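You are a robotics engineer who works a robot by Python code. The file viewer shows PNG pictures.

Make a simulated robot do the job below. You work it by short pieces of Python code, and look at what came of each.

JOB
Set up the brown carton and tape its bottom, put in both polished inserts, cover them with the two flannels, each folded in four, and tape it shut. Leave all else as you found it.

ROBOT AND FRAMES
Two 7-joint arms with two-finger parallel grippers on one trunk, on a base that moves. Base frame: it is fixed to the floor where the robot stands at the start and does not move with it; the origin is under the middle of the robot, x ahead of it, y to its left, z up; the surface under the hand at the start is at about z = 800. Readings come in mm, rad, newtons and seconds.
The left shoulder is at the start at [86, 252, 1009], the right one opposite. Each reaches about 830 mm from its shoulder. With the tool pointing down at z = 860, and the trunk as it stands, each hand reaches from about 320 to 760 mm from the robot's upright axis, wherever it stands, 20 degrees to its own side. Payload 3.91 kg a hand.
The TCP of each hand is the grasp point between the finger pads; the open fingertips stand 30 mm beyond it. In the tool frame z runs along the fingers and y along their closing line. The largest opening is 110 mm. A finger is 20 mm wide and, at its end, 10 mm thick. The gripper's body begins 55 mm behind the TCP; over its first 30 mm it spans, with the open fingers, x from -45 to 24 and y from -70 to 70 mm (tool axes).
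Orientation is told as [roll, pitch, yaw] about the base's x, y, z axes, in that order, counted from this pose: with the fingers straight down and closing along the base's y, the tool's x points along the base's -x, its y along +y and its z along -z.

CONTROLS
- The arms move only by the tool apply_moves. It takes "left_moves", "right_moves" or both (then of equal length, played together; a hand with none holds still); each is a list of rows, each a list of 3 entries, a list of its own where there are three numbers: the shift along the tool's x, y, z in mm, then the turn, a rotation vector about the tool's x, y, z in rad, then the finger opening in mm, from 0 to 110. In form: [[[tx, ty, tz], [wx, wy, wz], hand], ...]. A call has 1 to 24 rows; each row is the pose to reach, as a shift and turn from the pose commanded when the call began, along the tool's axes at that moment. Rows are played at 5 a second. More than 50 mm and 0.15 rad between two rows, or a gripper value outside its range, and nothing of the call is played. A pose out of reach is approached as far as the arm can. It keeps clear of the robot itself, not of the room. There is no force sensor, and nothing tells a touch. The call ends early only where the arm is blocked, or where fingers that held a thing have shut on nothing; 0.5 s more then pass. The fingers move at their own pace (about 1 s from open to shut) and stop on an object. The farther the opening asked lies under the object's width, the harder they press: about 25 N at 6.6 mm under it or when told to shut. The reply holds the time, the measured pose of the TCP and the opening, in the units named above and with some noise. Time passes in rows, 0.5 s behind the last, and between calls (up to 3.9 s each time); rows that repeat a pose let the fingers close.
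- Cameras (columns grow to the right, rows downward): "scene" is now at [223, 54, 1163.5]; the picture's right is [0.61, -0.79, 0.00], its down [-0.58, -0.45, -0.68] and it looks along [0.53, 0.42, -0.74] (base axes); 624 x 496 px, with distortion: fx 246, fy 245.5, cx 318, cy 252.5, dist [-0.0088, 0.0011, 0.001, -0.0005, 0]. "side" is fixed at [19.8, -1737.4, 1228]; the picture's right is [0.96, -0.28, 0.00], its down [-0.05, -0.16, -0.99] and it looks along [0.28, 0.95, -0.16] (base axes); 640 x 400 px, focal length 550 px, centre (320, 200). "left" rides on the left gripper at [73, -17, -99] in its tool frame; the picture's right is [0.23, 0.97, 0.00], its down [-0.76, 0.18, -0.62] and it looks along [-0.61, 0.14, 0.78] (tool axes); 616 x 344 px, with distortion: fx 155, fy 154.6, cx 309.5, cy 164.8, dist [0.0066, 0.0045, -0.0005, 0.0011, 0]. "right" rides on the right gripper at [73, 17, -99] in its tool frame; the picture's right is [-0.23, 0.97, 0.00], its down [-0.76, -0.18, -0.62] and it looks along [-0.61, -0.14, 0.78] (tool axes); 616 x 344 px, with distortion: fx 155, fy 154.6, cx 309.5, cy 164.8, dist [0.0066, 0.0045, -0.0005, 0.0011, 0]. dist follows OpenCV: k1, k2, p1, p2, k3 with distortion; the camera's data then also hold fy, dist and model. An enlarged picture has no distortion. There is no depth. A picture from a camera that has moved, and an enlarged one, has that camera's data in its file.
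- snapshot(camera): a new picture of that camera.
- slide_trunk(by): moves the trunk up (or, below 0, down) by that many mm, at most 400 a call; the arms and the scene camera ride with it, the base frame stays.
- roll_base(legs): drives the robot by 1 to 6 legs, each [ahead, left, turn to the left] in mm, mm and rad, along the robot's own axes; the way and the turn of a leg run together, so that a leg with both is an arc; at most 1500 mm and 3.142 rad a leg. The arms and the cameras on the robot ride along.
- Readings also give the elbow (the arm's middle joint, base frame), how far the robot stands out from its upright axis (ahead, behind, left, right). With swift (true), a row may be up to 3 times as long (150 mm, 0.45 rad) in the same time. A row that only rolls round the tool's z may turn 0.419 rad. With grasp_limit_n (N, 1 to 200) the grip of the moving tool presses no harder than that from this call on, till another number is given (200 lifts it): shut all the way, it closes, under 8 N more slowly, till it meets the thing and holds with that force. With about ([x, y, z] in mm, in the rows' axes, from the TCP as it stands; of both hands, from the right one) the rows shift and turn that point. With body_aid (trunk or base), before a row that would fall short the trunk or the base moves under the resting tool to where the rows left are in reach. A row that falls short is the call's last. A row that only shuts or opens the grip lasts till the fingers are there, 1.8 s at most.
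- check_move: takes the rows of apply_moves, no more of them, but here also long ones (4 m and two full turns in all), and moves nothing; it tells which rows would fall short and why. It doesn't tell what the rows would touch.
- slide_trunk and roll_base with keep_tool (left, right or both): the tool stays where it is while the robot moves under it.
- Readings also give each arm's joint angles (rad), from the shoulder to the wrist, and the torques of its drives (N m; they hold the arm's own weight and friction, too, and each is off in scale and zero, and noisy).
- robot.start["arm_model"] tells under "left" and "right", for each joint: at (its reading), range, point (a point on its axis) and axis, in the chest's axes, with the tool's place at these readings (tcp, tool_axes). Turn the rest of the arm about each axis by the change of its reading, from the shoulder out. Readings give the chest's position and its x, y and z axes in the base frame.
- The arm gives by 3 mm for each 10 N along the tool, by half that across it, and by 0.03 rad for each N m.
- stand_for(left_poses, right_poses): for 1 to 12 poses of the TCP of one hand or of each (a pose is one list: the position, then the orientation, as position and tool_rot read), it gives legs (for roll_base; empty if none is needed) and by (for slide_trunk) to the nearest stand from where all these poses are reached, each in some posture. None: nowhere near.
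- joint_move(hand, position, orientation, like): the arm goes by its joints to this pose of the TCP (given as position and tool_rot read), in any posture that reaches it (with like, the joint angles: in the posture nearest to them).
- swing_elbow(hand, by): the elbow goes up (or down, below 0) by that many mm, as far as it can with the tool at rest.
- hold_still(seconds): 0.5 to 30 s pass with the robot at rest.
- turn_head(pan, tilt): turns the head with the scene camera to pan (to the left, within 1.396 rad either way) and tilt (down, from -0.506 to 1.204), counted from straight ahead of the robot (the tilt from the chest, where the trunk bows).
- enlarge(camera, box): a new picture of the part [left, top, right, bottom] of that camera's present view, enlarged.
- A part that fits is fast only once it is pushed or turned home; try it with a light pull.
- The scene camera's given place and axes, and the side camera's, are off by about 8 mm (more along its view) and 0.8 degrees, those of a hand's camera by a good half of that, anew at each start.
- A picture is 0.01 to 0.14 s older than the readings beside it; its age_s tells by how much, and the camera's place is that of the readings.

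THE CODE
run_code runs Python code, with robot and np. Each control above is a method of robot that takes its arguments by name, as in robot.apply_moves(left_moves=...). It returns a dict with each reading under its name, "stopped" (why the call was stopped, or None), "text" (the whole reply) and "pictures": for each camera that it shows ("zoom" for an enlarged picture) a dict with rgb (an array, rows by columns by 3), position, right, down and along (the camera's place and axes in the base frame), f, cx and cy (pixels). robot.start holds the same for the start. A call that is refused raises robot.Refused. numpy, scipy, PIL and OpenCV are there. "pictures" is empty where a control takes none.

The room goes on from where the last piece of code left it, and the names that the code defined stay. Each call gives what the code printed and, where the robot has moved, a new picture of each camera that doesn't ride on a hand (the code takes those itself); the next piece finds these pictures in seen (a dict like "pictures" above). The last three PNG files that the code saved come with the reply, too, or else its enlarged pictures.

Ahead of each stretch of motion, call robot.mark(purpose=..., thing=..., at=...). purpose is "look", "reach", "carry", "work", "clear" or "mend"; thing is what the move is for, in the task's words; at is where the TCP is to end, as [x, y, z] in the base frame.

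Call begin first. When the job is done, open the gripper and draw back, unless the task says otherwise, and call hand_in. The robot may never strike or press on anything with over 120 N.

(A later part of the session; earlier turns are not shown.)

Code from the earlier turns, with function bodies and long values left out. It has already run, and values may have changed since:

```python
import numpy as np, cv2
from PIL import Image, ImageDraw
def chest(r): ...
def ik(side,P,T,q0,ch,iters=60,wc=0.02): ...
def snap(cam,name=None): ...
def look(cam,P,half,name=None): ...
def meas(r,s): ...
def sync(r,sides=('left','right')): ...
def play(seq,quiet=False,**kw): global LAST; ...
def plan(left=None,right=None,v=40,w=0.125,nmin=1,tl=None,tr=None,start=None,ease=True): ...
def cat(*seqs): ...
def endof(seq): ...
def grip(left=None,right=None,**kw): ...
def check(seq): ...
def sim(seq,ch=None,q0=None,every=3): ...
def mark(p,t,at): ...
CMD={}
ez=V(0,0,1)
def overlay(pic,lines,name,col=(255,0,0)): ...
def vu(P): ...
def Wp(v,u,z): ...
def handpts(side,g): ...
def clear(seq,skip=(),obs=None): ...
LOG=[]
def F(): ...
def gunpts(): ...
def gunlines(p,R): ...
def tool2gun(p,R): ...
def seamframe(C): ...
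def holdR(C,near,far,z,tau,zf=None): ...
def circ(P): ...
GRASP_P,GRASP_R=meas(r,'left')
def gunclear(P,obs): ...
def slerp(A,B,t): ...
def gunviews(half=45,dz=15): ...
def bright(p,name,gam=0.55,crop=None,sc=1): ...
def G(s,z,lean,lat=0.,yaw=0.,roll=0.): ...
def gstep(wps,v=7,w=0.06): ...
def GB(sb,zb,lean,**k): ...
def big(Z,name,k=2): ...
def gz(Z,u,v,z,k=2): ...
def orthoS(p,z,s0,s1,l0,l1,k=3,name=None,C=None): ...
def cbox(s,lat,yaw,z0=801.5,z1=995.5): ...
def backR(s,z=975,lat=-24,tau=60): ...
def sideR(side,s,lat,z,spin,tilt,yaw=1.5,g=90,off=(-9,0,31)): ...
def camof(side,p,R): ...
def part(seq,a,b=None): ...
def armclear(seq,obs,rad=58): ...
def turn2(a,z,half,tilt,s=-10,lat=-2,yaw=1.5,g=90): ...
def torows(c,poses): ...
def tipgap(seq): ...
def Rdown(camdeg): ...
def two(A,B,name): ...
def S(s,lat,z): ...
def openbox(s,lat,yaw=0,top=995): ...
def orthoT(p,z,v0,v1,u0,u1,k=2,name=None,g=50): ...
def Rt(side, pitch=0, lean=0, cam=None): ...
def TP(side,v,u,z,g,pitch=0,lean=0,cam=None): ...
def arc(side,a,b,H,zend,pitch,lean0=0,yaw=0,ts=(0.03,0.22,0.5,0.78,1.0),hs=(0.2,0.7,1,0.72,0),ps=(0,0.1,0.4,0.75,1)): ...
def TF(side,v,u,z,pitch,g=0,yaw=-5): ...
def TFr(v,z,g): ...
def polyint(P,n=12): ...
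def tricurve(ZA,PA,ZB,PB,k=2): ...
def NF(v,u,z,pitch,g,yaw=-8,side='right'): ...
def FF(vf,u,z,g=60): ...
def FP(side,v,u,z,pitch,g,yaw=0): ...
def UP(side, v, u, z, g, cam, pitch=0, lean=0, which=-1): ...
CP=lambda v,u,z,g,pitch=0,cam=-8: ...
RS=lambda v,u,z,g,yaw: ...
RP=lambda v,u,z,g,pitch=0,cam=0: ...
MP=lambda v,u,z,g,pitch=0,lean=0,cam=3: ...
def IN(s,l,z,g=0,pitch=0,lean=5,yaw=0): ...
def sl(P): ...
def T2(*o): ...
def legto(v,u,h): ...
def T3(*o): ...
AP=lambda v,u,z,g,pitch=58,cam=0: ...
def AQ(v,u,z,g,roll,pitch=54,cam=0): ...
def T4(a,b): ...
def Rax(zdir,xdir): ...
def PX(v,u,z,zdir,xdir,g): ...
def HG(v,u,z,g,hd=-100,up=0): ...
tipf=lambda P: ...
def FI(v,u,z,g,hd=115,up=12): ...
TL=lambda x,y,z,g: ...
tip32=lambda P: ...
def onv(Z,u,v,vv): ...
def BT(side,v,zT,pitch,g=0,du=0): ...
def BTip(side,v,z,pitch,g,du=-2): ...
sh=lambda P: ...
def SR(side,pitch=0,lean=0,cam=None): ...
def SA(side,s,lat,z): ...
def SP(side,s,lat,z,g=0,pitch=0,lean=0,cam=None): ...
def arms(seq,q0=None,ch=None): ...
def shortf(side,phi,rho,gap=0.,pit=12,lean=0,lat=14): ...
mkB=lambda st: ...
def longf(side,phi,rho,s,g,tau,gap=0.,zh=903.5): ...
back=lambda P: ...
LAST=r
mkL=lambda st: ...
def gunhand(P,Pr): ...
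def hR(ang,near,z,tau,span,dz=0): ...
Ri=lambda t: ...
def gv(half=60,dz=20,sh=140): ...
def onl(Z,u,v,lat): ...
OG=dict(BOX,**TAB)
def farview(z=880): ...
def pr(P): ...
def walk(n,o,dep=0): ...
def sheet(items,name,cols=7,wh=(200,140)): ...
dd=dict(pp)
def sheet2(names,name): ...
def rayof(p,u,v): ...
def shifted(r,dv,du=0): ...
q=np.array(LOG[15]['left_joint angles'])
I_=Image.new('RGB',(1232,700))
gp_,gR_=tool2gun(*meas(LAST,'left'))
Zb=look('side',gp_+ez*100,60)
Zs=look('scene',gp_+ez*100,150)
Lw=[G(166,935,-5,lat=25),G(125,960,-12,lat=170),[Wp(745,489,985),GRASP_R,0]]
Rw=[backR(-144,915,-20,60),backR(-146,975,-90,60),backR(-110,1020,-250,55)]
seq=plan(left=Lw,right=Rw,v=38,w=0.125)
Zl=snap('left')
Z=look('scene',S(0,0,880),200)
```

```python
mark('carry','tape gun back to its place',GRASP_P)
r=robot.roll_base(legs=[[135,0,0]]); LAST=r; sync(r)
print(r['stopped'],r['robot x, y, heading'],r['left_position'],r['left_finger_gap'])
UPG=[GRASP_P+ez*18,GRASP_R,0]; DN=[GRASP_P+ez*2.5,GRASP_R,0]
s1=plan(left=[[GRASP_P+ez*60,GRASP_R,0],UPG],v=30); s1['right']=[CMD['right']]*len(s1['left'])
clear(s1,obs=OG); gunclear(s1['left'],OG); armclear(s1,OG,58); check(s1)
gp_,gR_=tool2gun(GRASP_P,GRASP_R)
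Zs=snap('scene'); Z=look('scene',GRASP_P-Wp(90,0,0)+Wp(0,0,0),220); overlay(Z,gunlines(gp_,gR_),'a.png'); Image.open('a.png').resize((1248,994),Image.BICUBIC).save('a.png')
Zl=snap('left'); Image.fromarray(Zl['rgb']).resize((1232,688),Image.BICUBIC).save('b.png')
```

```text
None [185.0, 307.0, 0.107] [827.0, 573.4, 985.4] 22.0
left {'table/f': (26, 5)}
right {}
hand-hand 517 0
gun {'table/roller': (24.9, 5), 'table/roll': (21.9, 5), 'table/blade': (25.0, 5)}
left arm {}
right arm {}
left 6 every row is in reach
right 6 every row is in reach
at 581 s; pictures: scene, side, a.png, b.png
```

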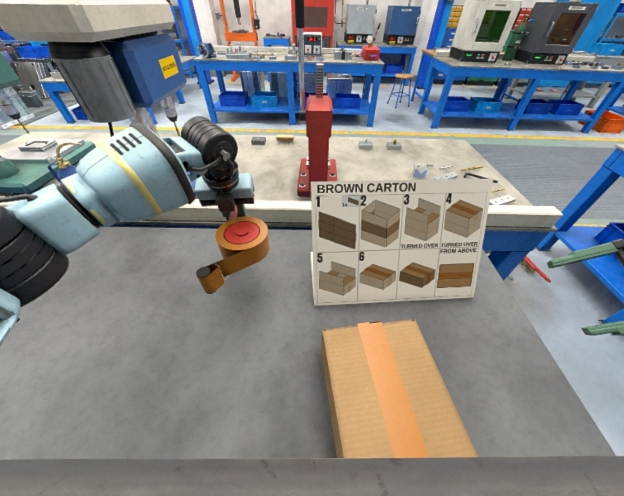

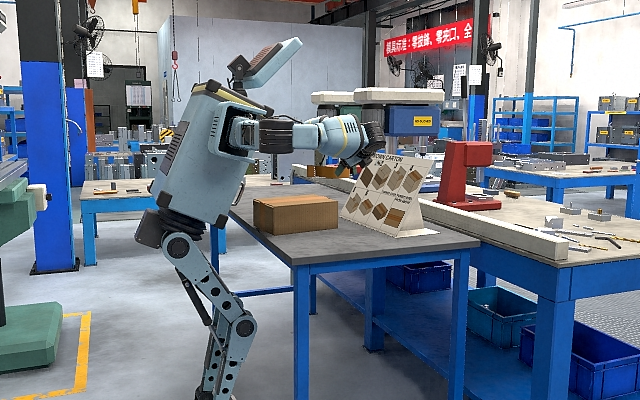

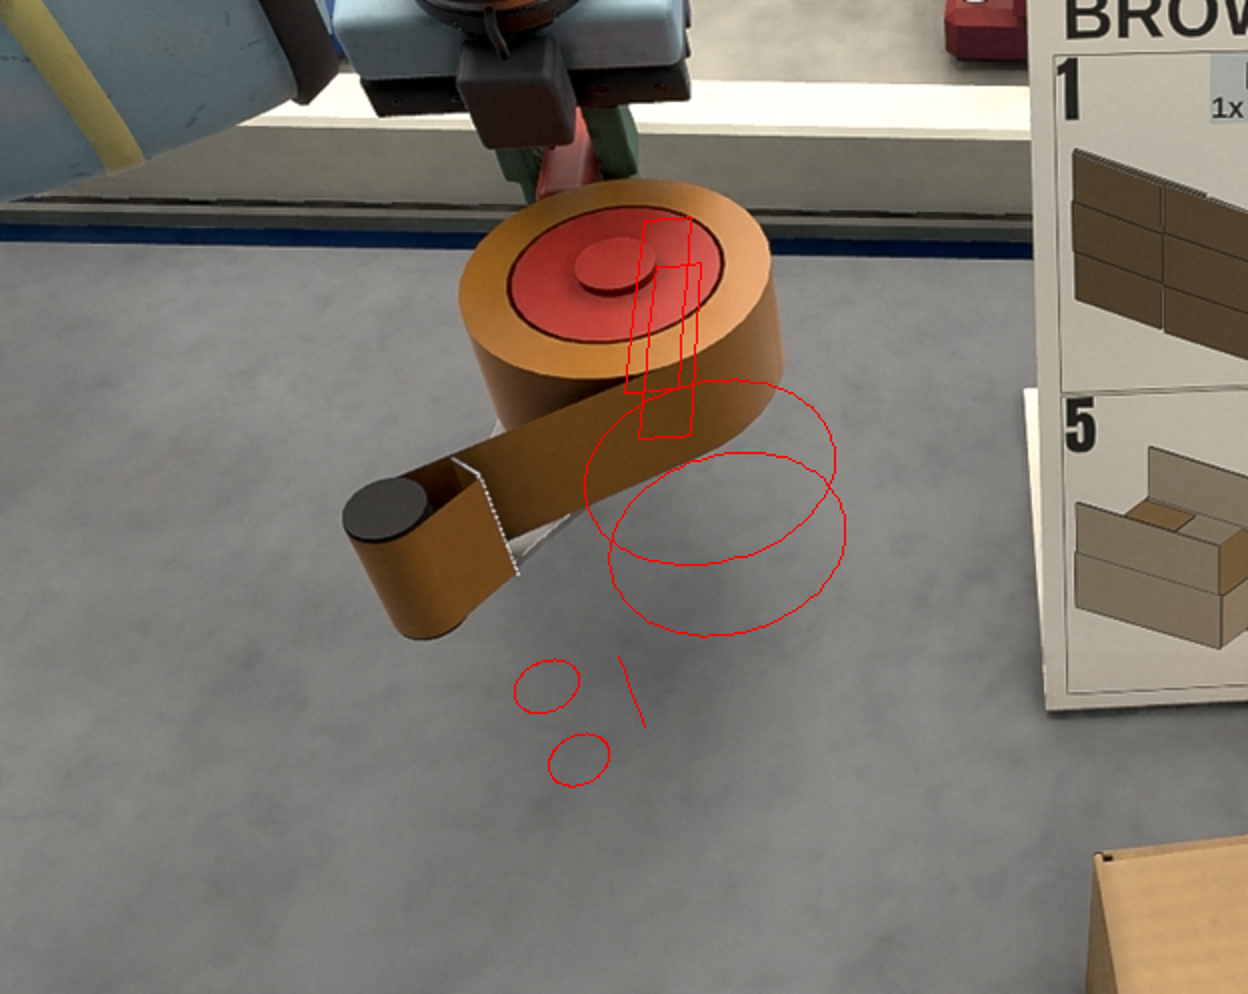

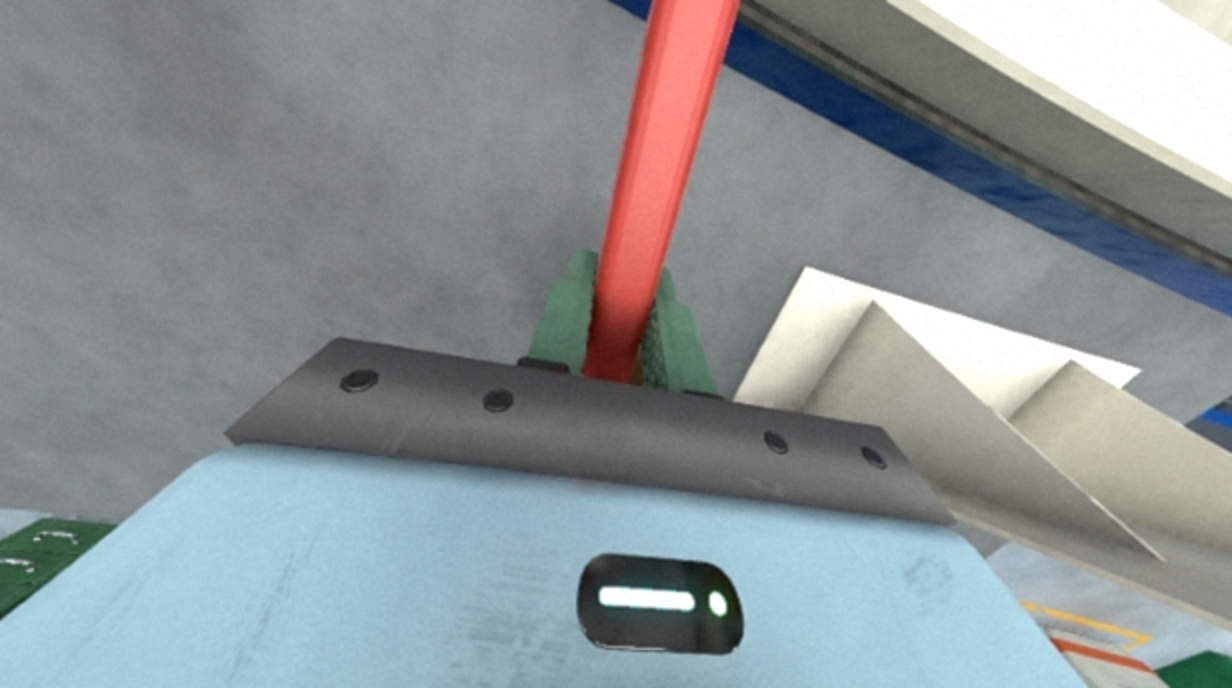

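```python
mark('carry','tape gun back to its place',GRASP_P)
s2=plan(left=[[GRASP_P+ez*2.0,GRASP_R,0]],v=5,start=endof(s1)); s2['right']=[CMD['right']]*len(s2['left'])
r=play(cat(s1,s2)); F(); print(r['left_joint torques'])
Gd_=dd['Gd']
Z=look('side',tool2gun(*meas(LAST,'left'))[0]+Wp(60,0,0)-Wp(0,0,0),60); big(Z,'a.png')
gp_,gR_=tool2gun(GRASP_P,GRASP_R)
Z=look('scene',GRASP_P-Wp(90,0,0)+Wp(0,0,0),150); overlay(Z,gunlines(gp_,gR_),'b.png'); Image.open('b.png').resize((1248,994),Image.BICUBIC).save('b.png')
big(Gd_,'c.png')
```

```text
rows 11
left at [854.7 575.6 843.9] gap 22.0 dev [0.5 0.7 1.2] rotdev [ 0.7 -2.9 -2. ] q [1.72, 0.31, -1.41, 0.88, -2.0, 1.25, 0.73]
right at [ 607.7  -44.6 1061.9] gap 89.5 dev [ 0.6  0.3 -0.1] rotdev [0. 0. 0.] q [1.76, 1.64, -1.34, 1.82, -0.52, 1.36, -1.92]
F ('left', array([ 1.8,  0.4, -4.2])) ('right', array([-0.3, -3.5,  1.9]))
[22.54, -0.72, 7.93, 1.12, -0.1, -0.1, -0.08]
at 584 s; pictures: scene, side, a.png, b.png, c.png
```

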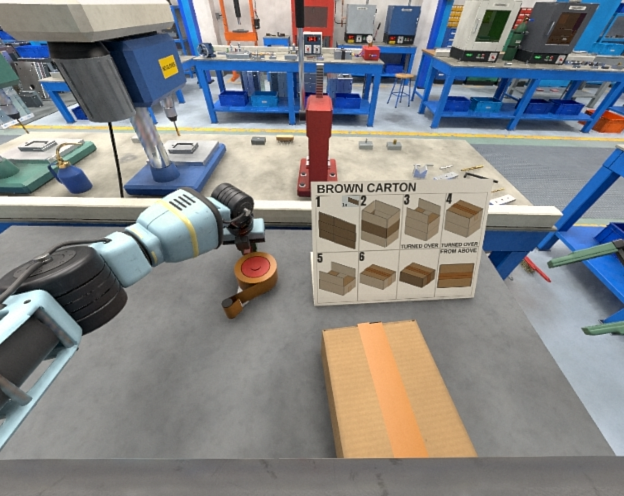

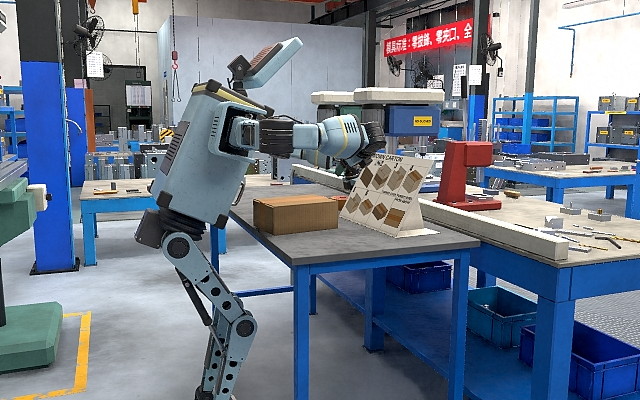

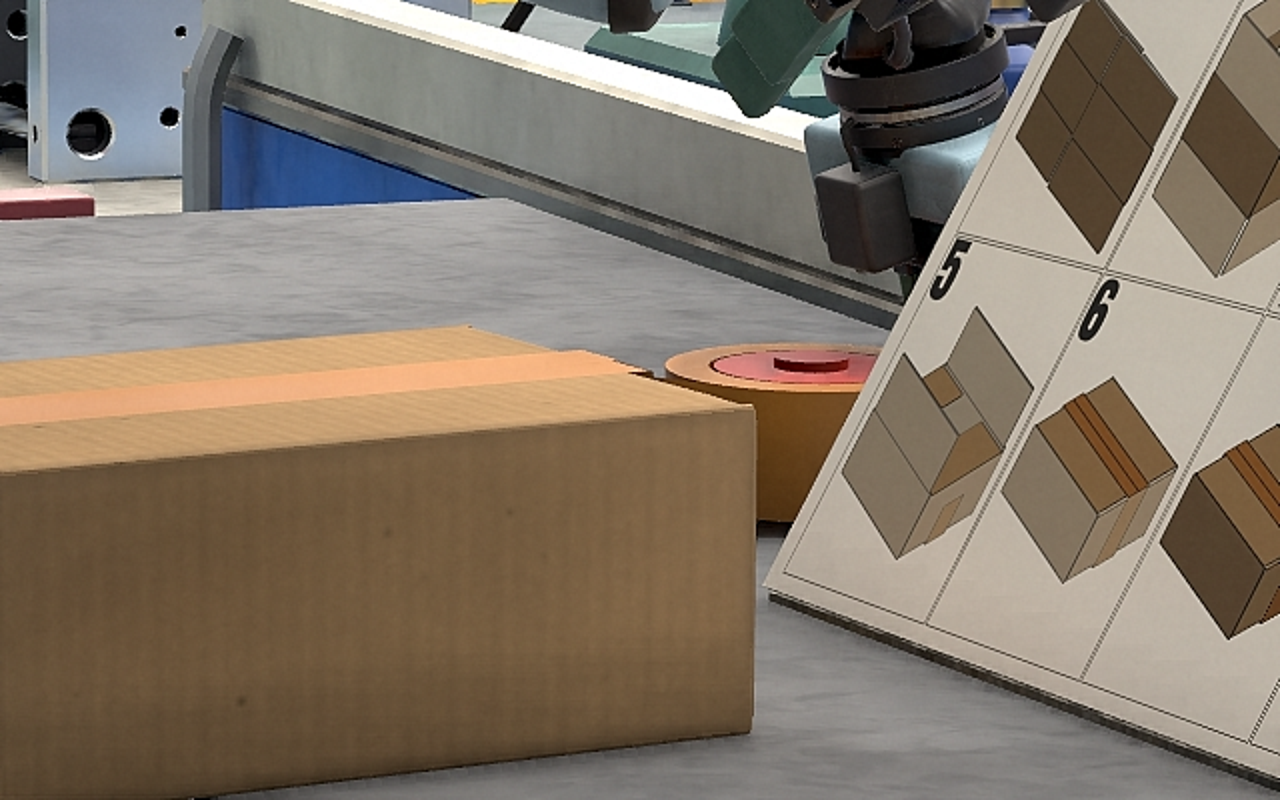

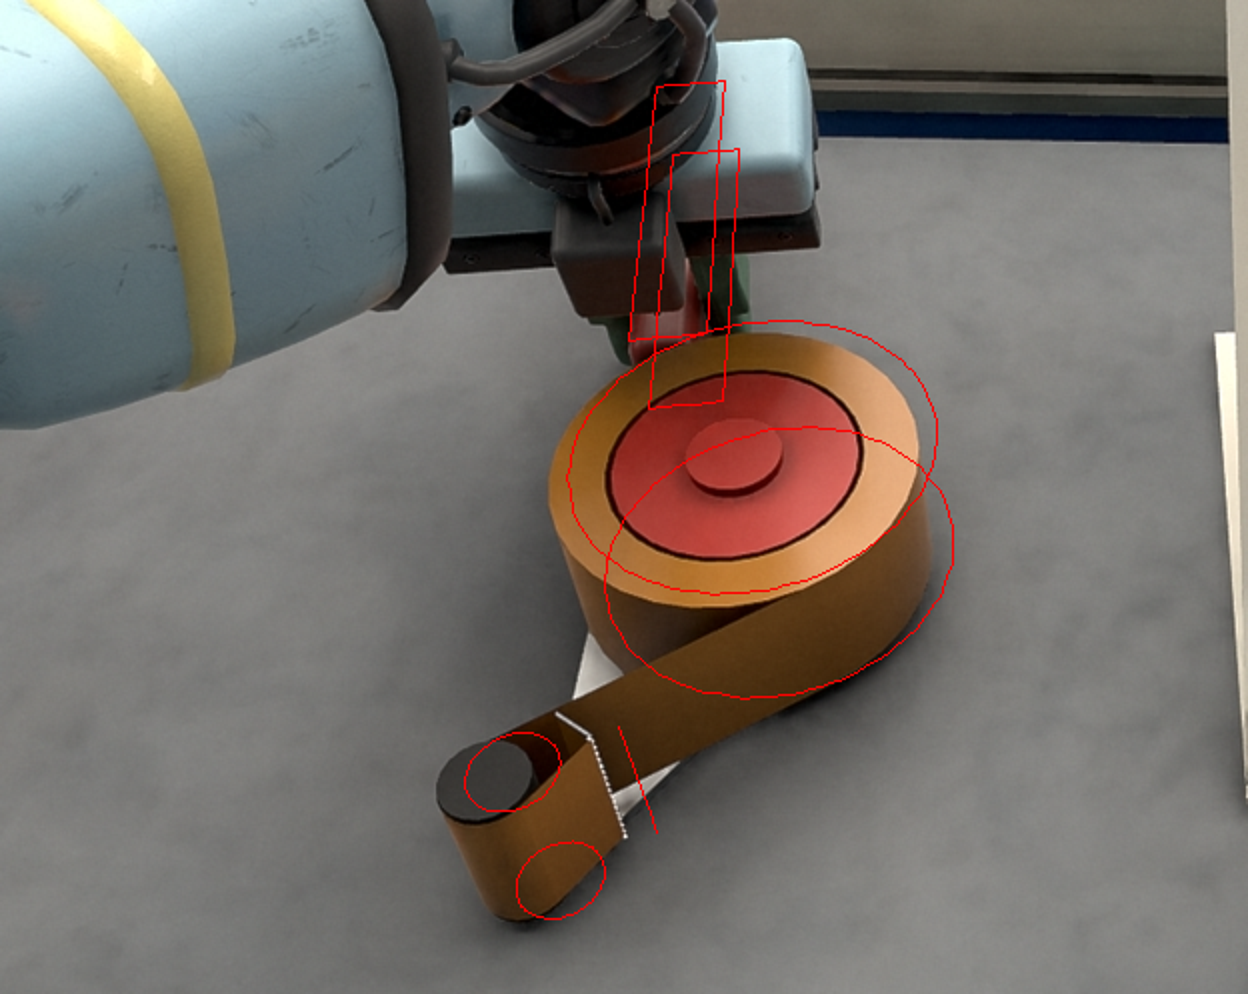

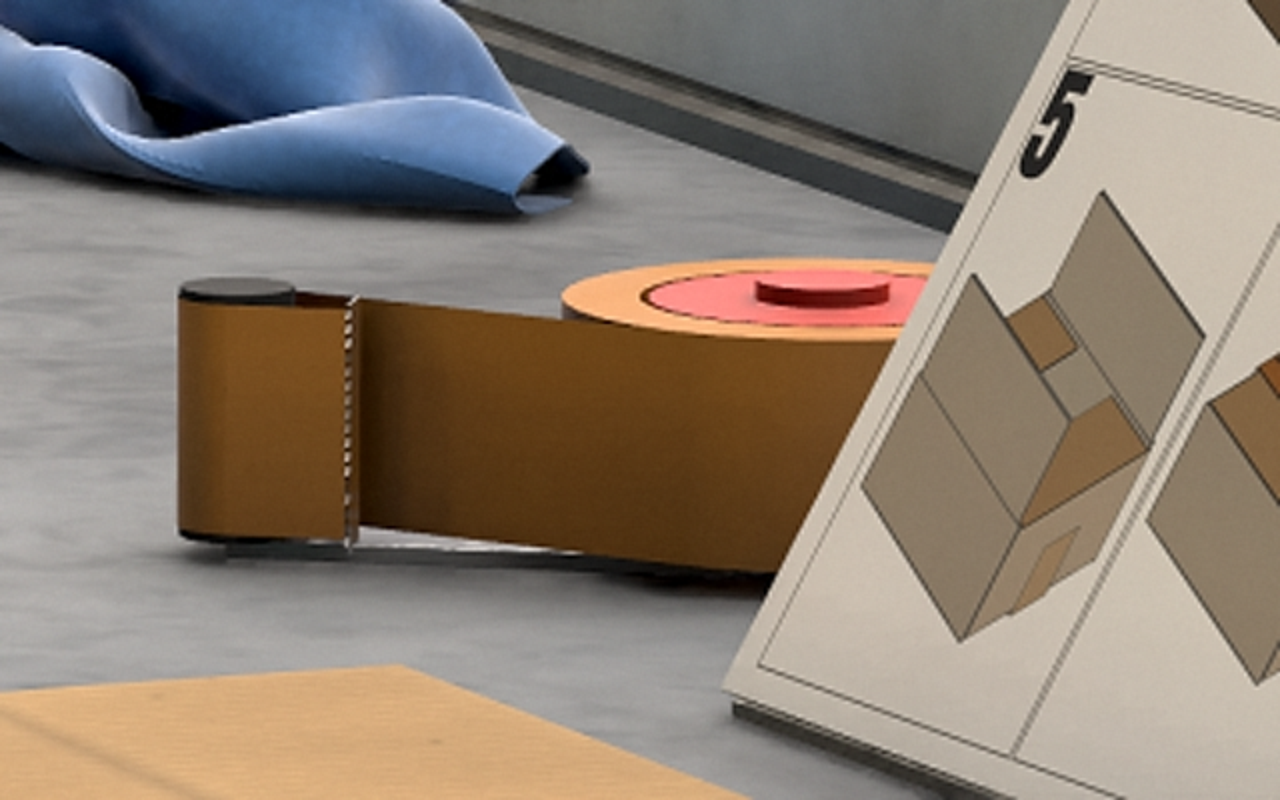

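```python
mark('clear','tape gun',Wp(690,490,1020))
xg=GRASP_R[:,0].copy(); xg[2]=0; xg/=np.linalg.norm(xg); Rv=np.column_stack([xg,np.cross(-ez,xg),-ez])
s0=plan(left=[[GRASP_P+ez*0.3,GRASP_R,0]],v=5); s0['right']=[CMD['right']]*len(s0['left'])
play(s0); F()
grip(left=64)
zt=GRASP_R[:,2]
s3=plan(left=[[GRASP_P-zt*45+ez*10,GRASP_R,80],[Wp(830,490,960),GRASP_R,100],[Wp(690,490,1020),Rv,110]],v=36); s3['right']=[CMD['right']]*len(s3['left'])
clear(s3,obs=OG); armclear(s3,OG,58); check(s3)
gp_,gR_=tool2gun(GRASP_P,GRASP_R)
from scipy.spatial import cKDTree
TG=cKDTree(np.concatenate([X@gR_.T+gp_ for X in gunpts().values()]))
print([round(float(TG.query(np.concatenate(list(handpts('left',g_).values()))@R_m.T+p_)[0].min())) for p_,R_m,g_ in s3['left']])
```

```text
rows 1
left at [854.6 575.7 843.8] gap 22.0 dev [0.4 0.8 2.8] rotdev [-2.1 -3.6 -0.8] q [1.72, 0.31, -1.41, 0.88, -2.0, 1.25, 0.73]
right at [ 607.6  -44.6 1062. ] gap 89.5 dev [0.5 0.3 0. ] rotdev [0. 0. 0.] q [1.76, 1.64, -1.34, 1.82, -0.52, 1.35, -1.92]
F ('left', array([ 1.9,  0.6, -1. ])) ('right', array([ 0.3, -3.5,  1.7]))
rows 1
left at [854.2 575.3 840.7] gap 64.0 dev [ 0.   0.4 -0.3] rotdev [ 0.7 -2.9 -2. ] q [1.72, 0.31, -1.41, 0.88, -2.0, 1.24, 0.73]
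right at [ 607.3  -44.6 1061.9] gap 89.5 dev [ 0.2  0.3 -0.1] rotdev [0. 0. 0.] q [1.76, 1.64, -1.34, 1.82, -0.52, 1.36, -1.92]
left {'table/f': (28, 0)}
right {}
hand-hand 482 9
left arm {}
right arm {}
left 10 every row is in reach
right 10 every row is in reach
[20, 25, 29, 50, 63, 81, 101, 118, 129, 132]
at 585 s; pictures: scene, side
```

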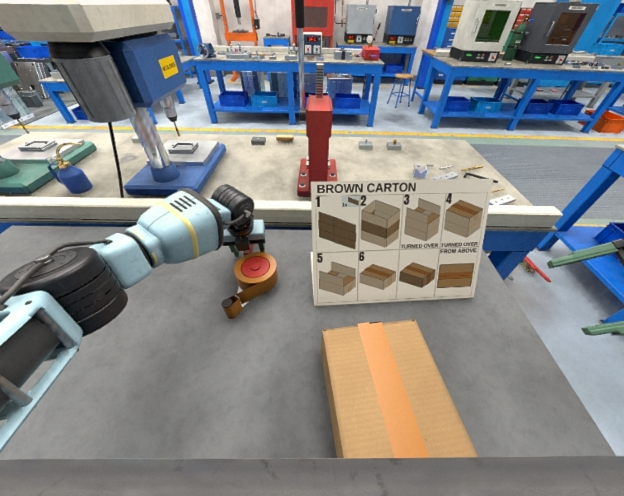

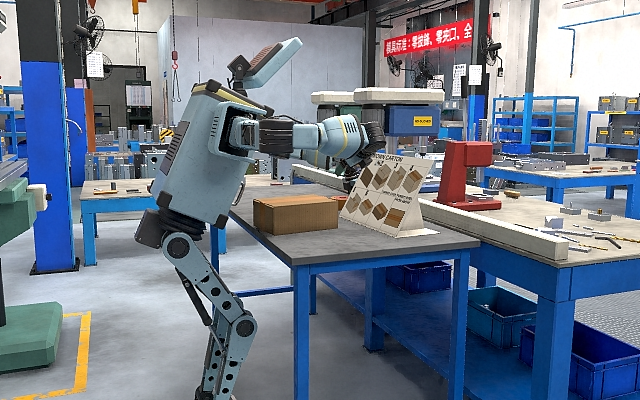

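```python
mark('clear','tape gun',Wp(690,490,1020))
r=play(s3)
Zl=snap('left'); Image.fromarray(Zl['rgb']).resize((1232,688),Image.BICUBIC).save('a.png')
print(sl(np.array(Zl['position'])))
Zfar=look('left',S(135,0,855),70); big(Zfar,'b.png')
Z=look('scene',GRASP_P-Wp(90,0,0)+Wp(0,0,0),170); overlay(Z,gunlines(gp_,gR_),'c.png'); Image.open('c.png').resize((1248,994),Image.BICUBIC).save('c.png')
```

```text
rows 10
left at [ 638.9  554.6 1020.4] gap 110.0 dev [ 0.  -0.4  0.4] rotdev [ 2.4 -1.5  2. ] q [1.94, 0.74, -1.33, 1.88, -1.56, 1.77, 1.26]
right at [ 607.5  -44.7 1061.8] gap 89.5 dev [ 0.4  0.2 -0.2] rotdev [0. 0. 0.] q [1.76, 1.64, -1.34, 1.82, -0.52, 1.35, -1.92]
[ 301.2  304.8 1118.5]
at 587 s; pictures: scene, side, a.png, b.png, c.png
```

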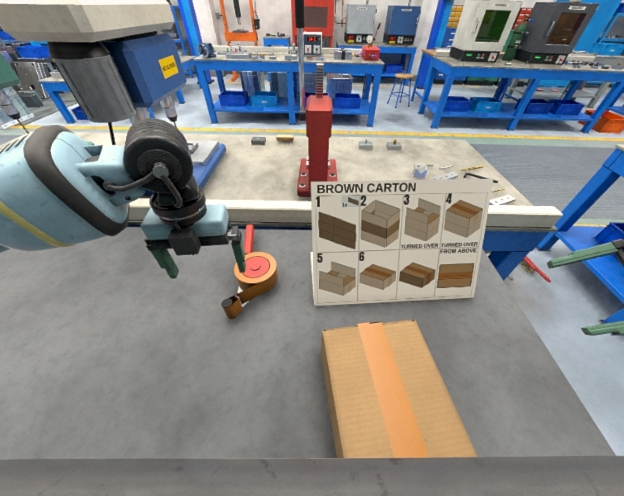

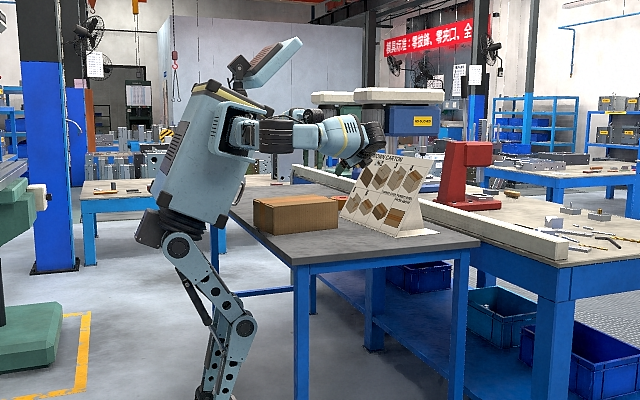

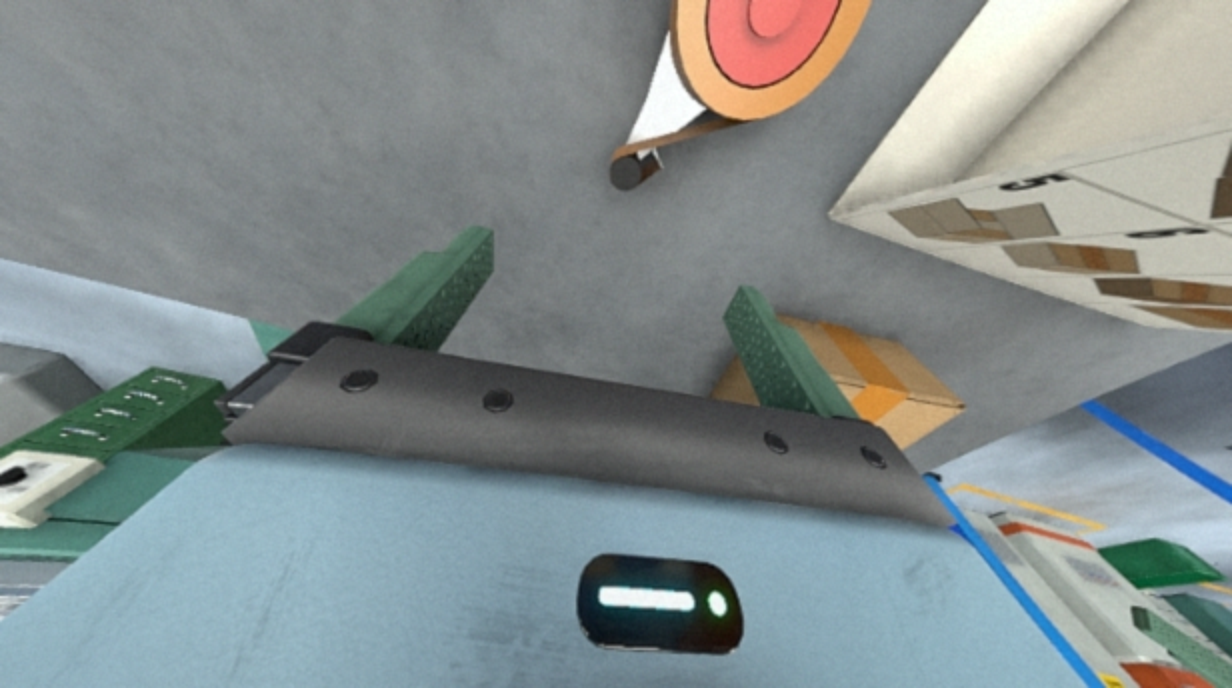

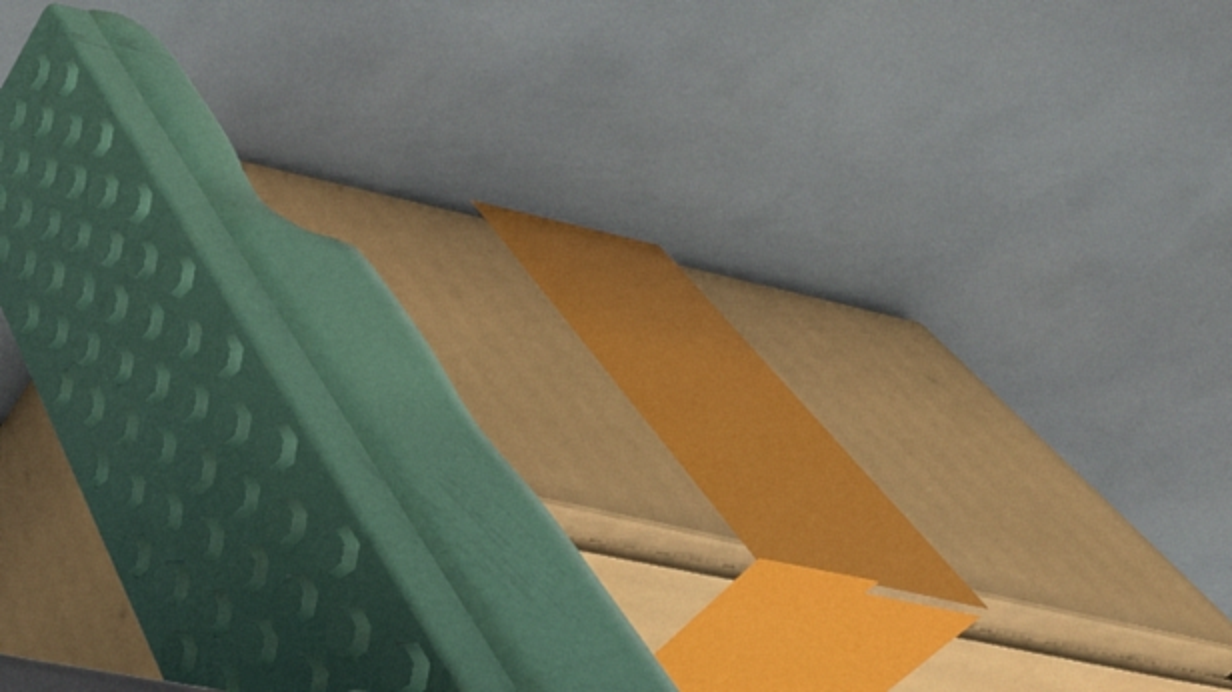

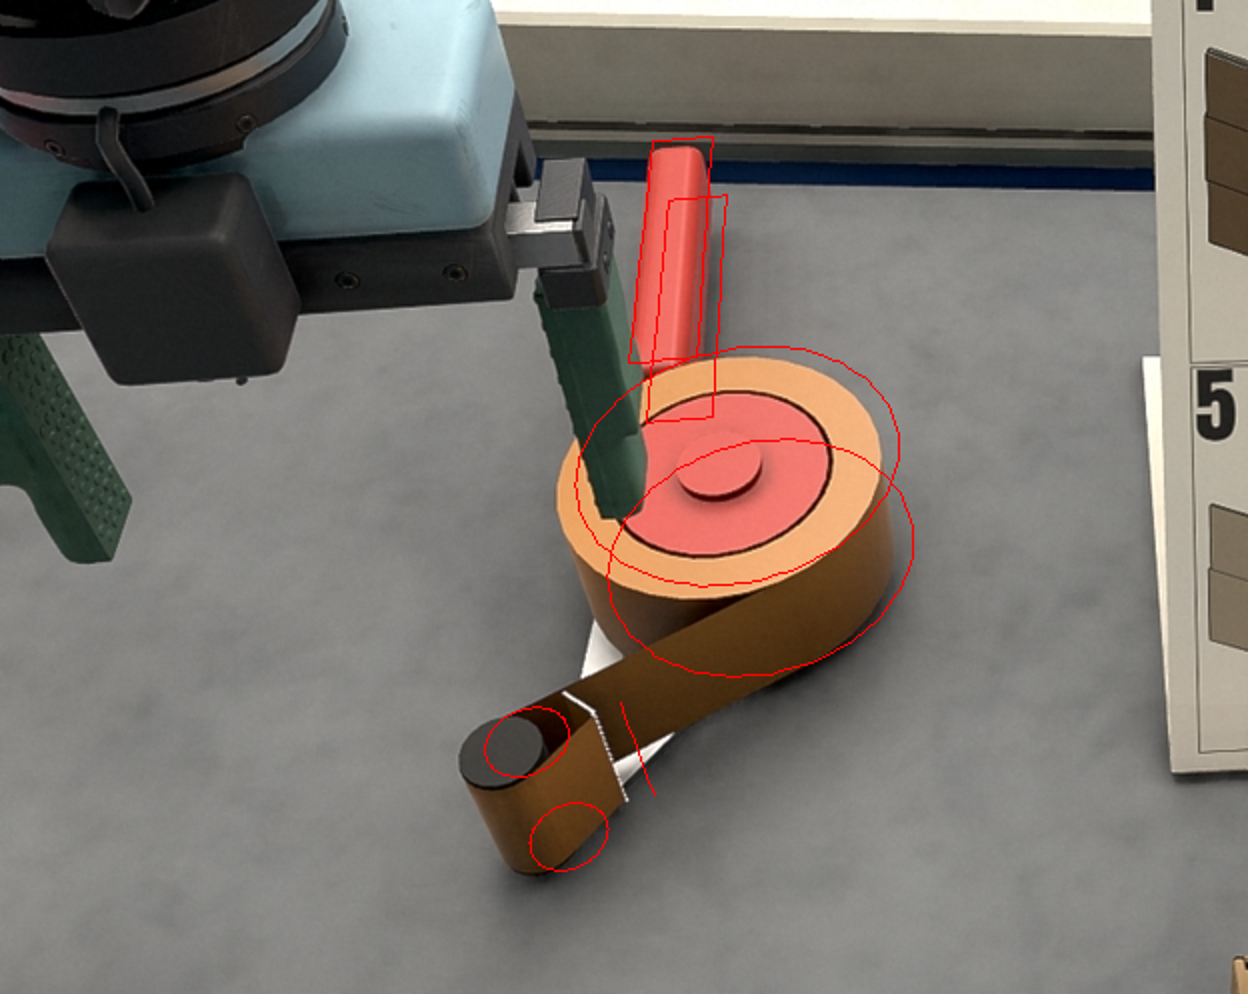

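```python
Dn=snap('side'); D0_=robot.start['pictures']['side']
I_=Image.new('RGB',(1280,800))
for i,p_ in enumerate((D0_,Dn)):
    I_.paste(Image.fromarray(p_['rgb']),(640*i,0)); I_.paste(Image.fromarray(p_['rgb'][120:270,240:480]).resize((640,400),Image.BICUBIC),(640*i,400))
I_.save('a.png')
Z=look('side',S(0,0,860),70); big(Z,'b.png')
Zr=snap('right'); Image.fromarray(Zr['rgb']).resize((1232,688),Image.BICUBIC).save('c.png')
```

```text
at 587 s; pictures: a.png, b.png, c.png
```

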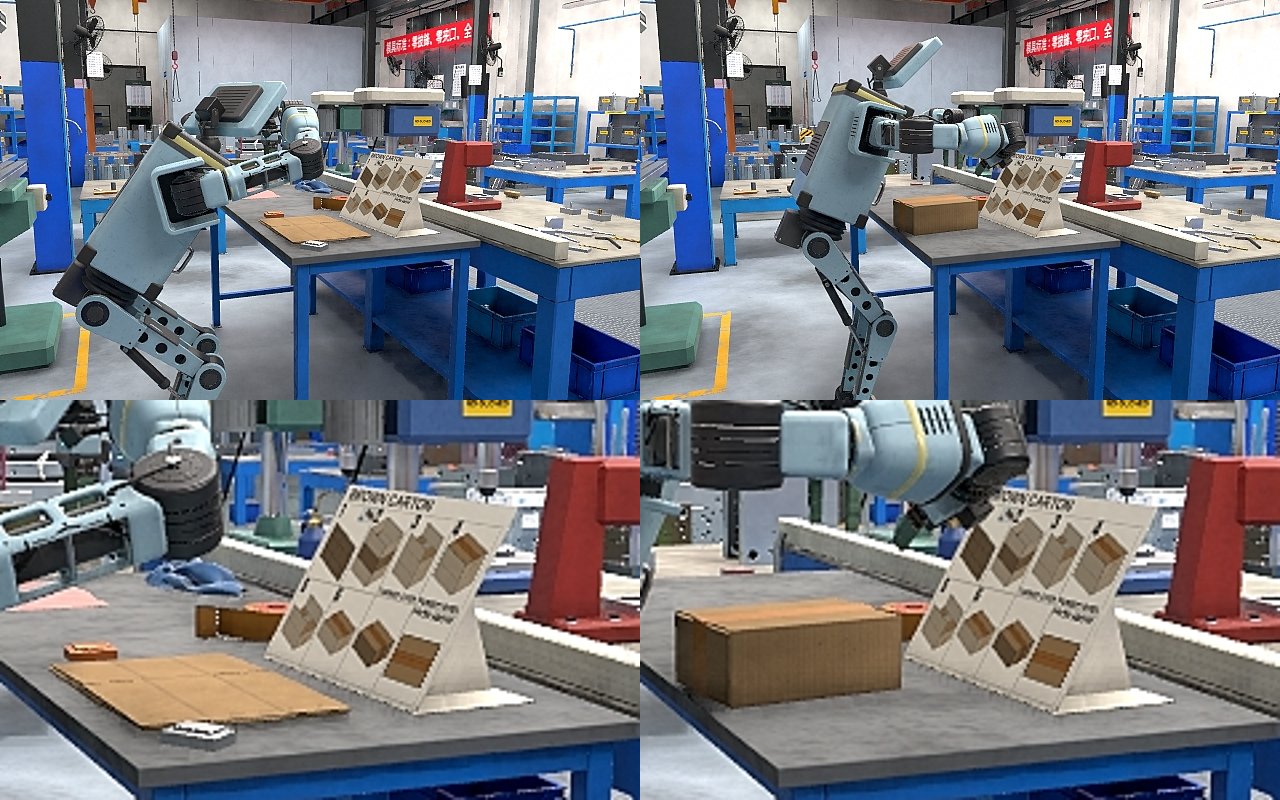

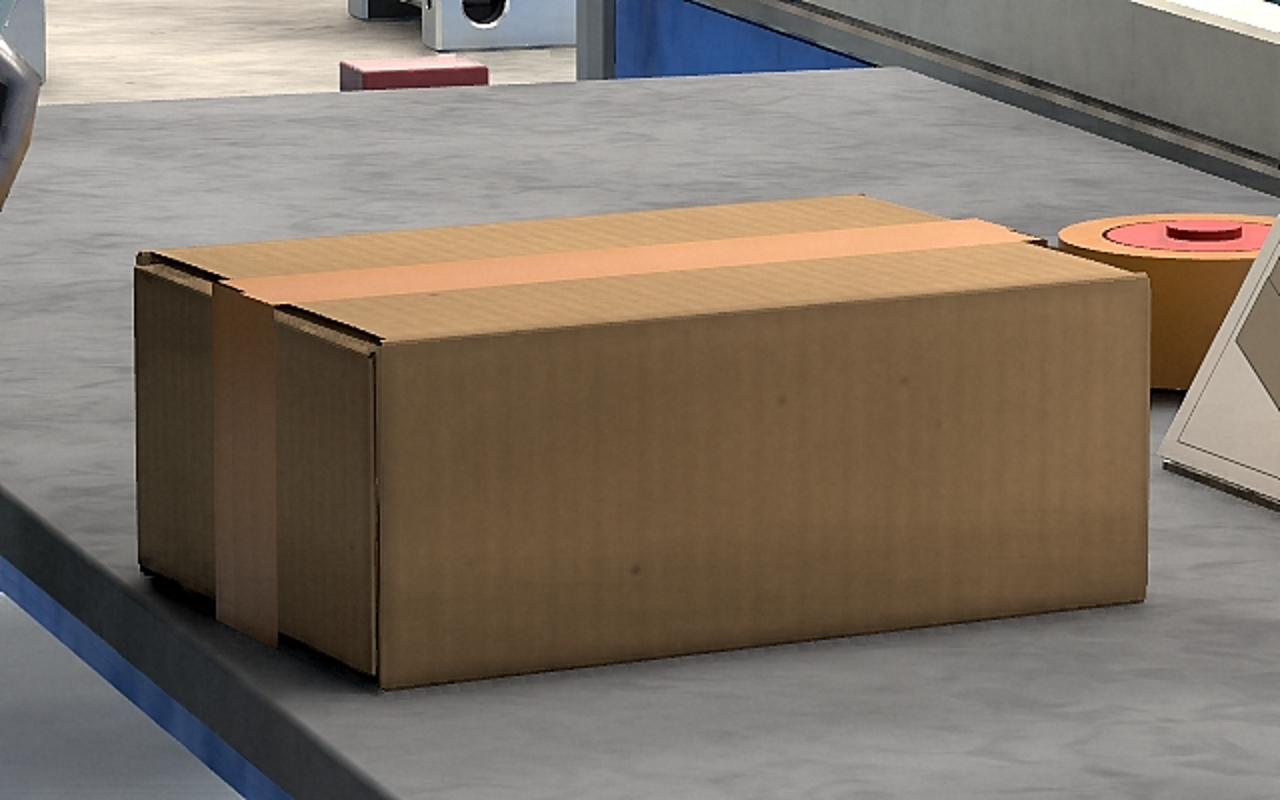

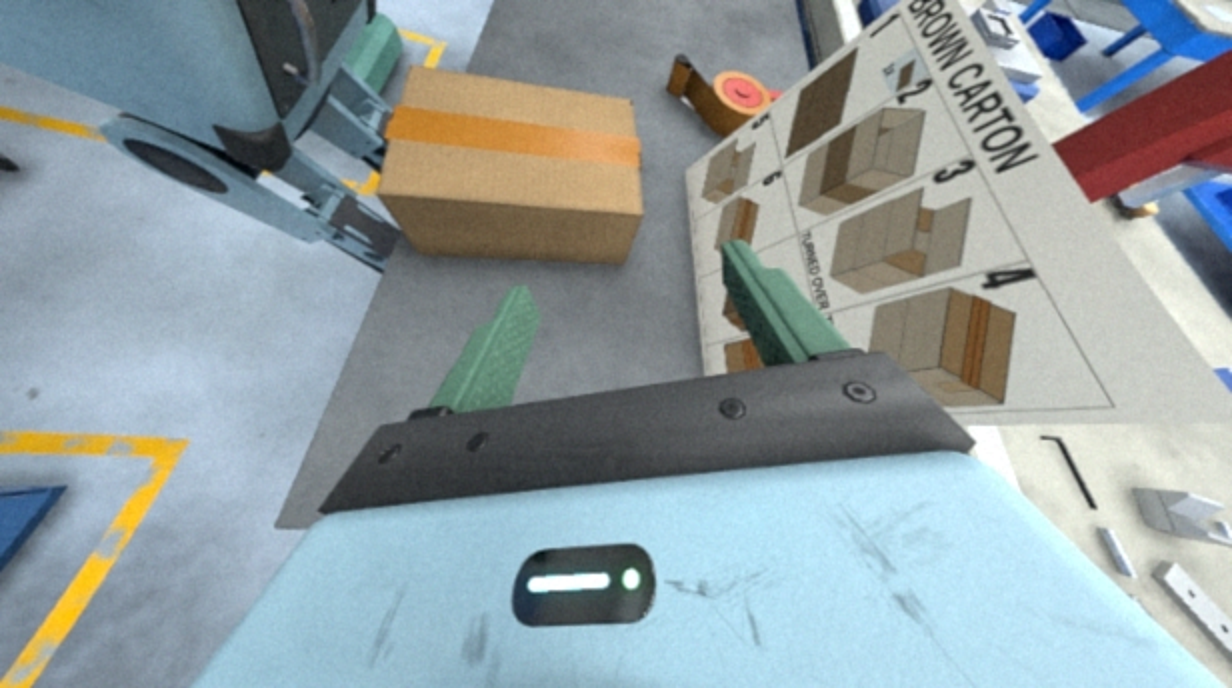

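Request:
hand_in()

```text
Handed in.
```

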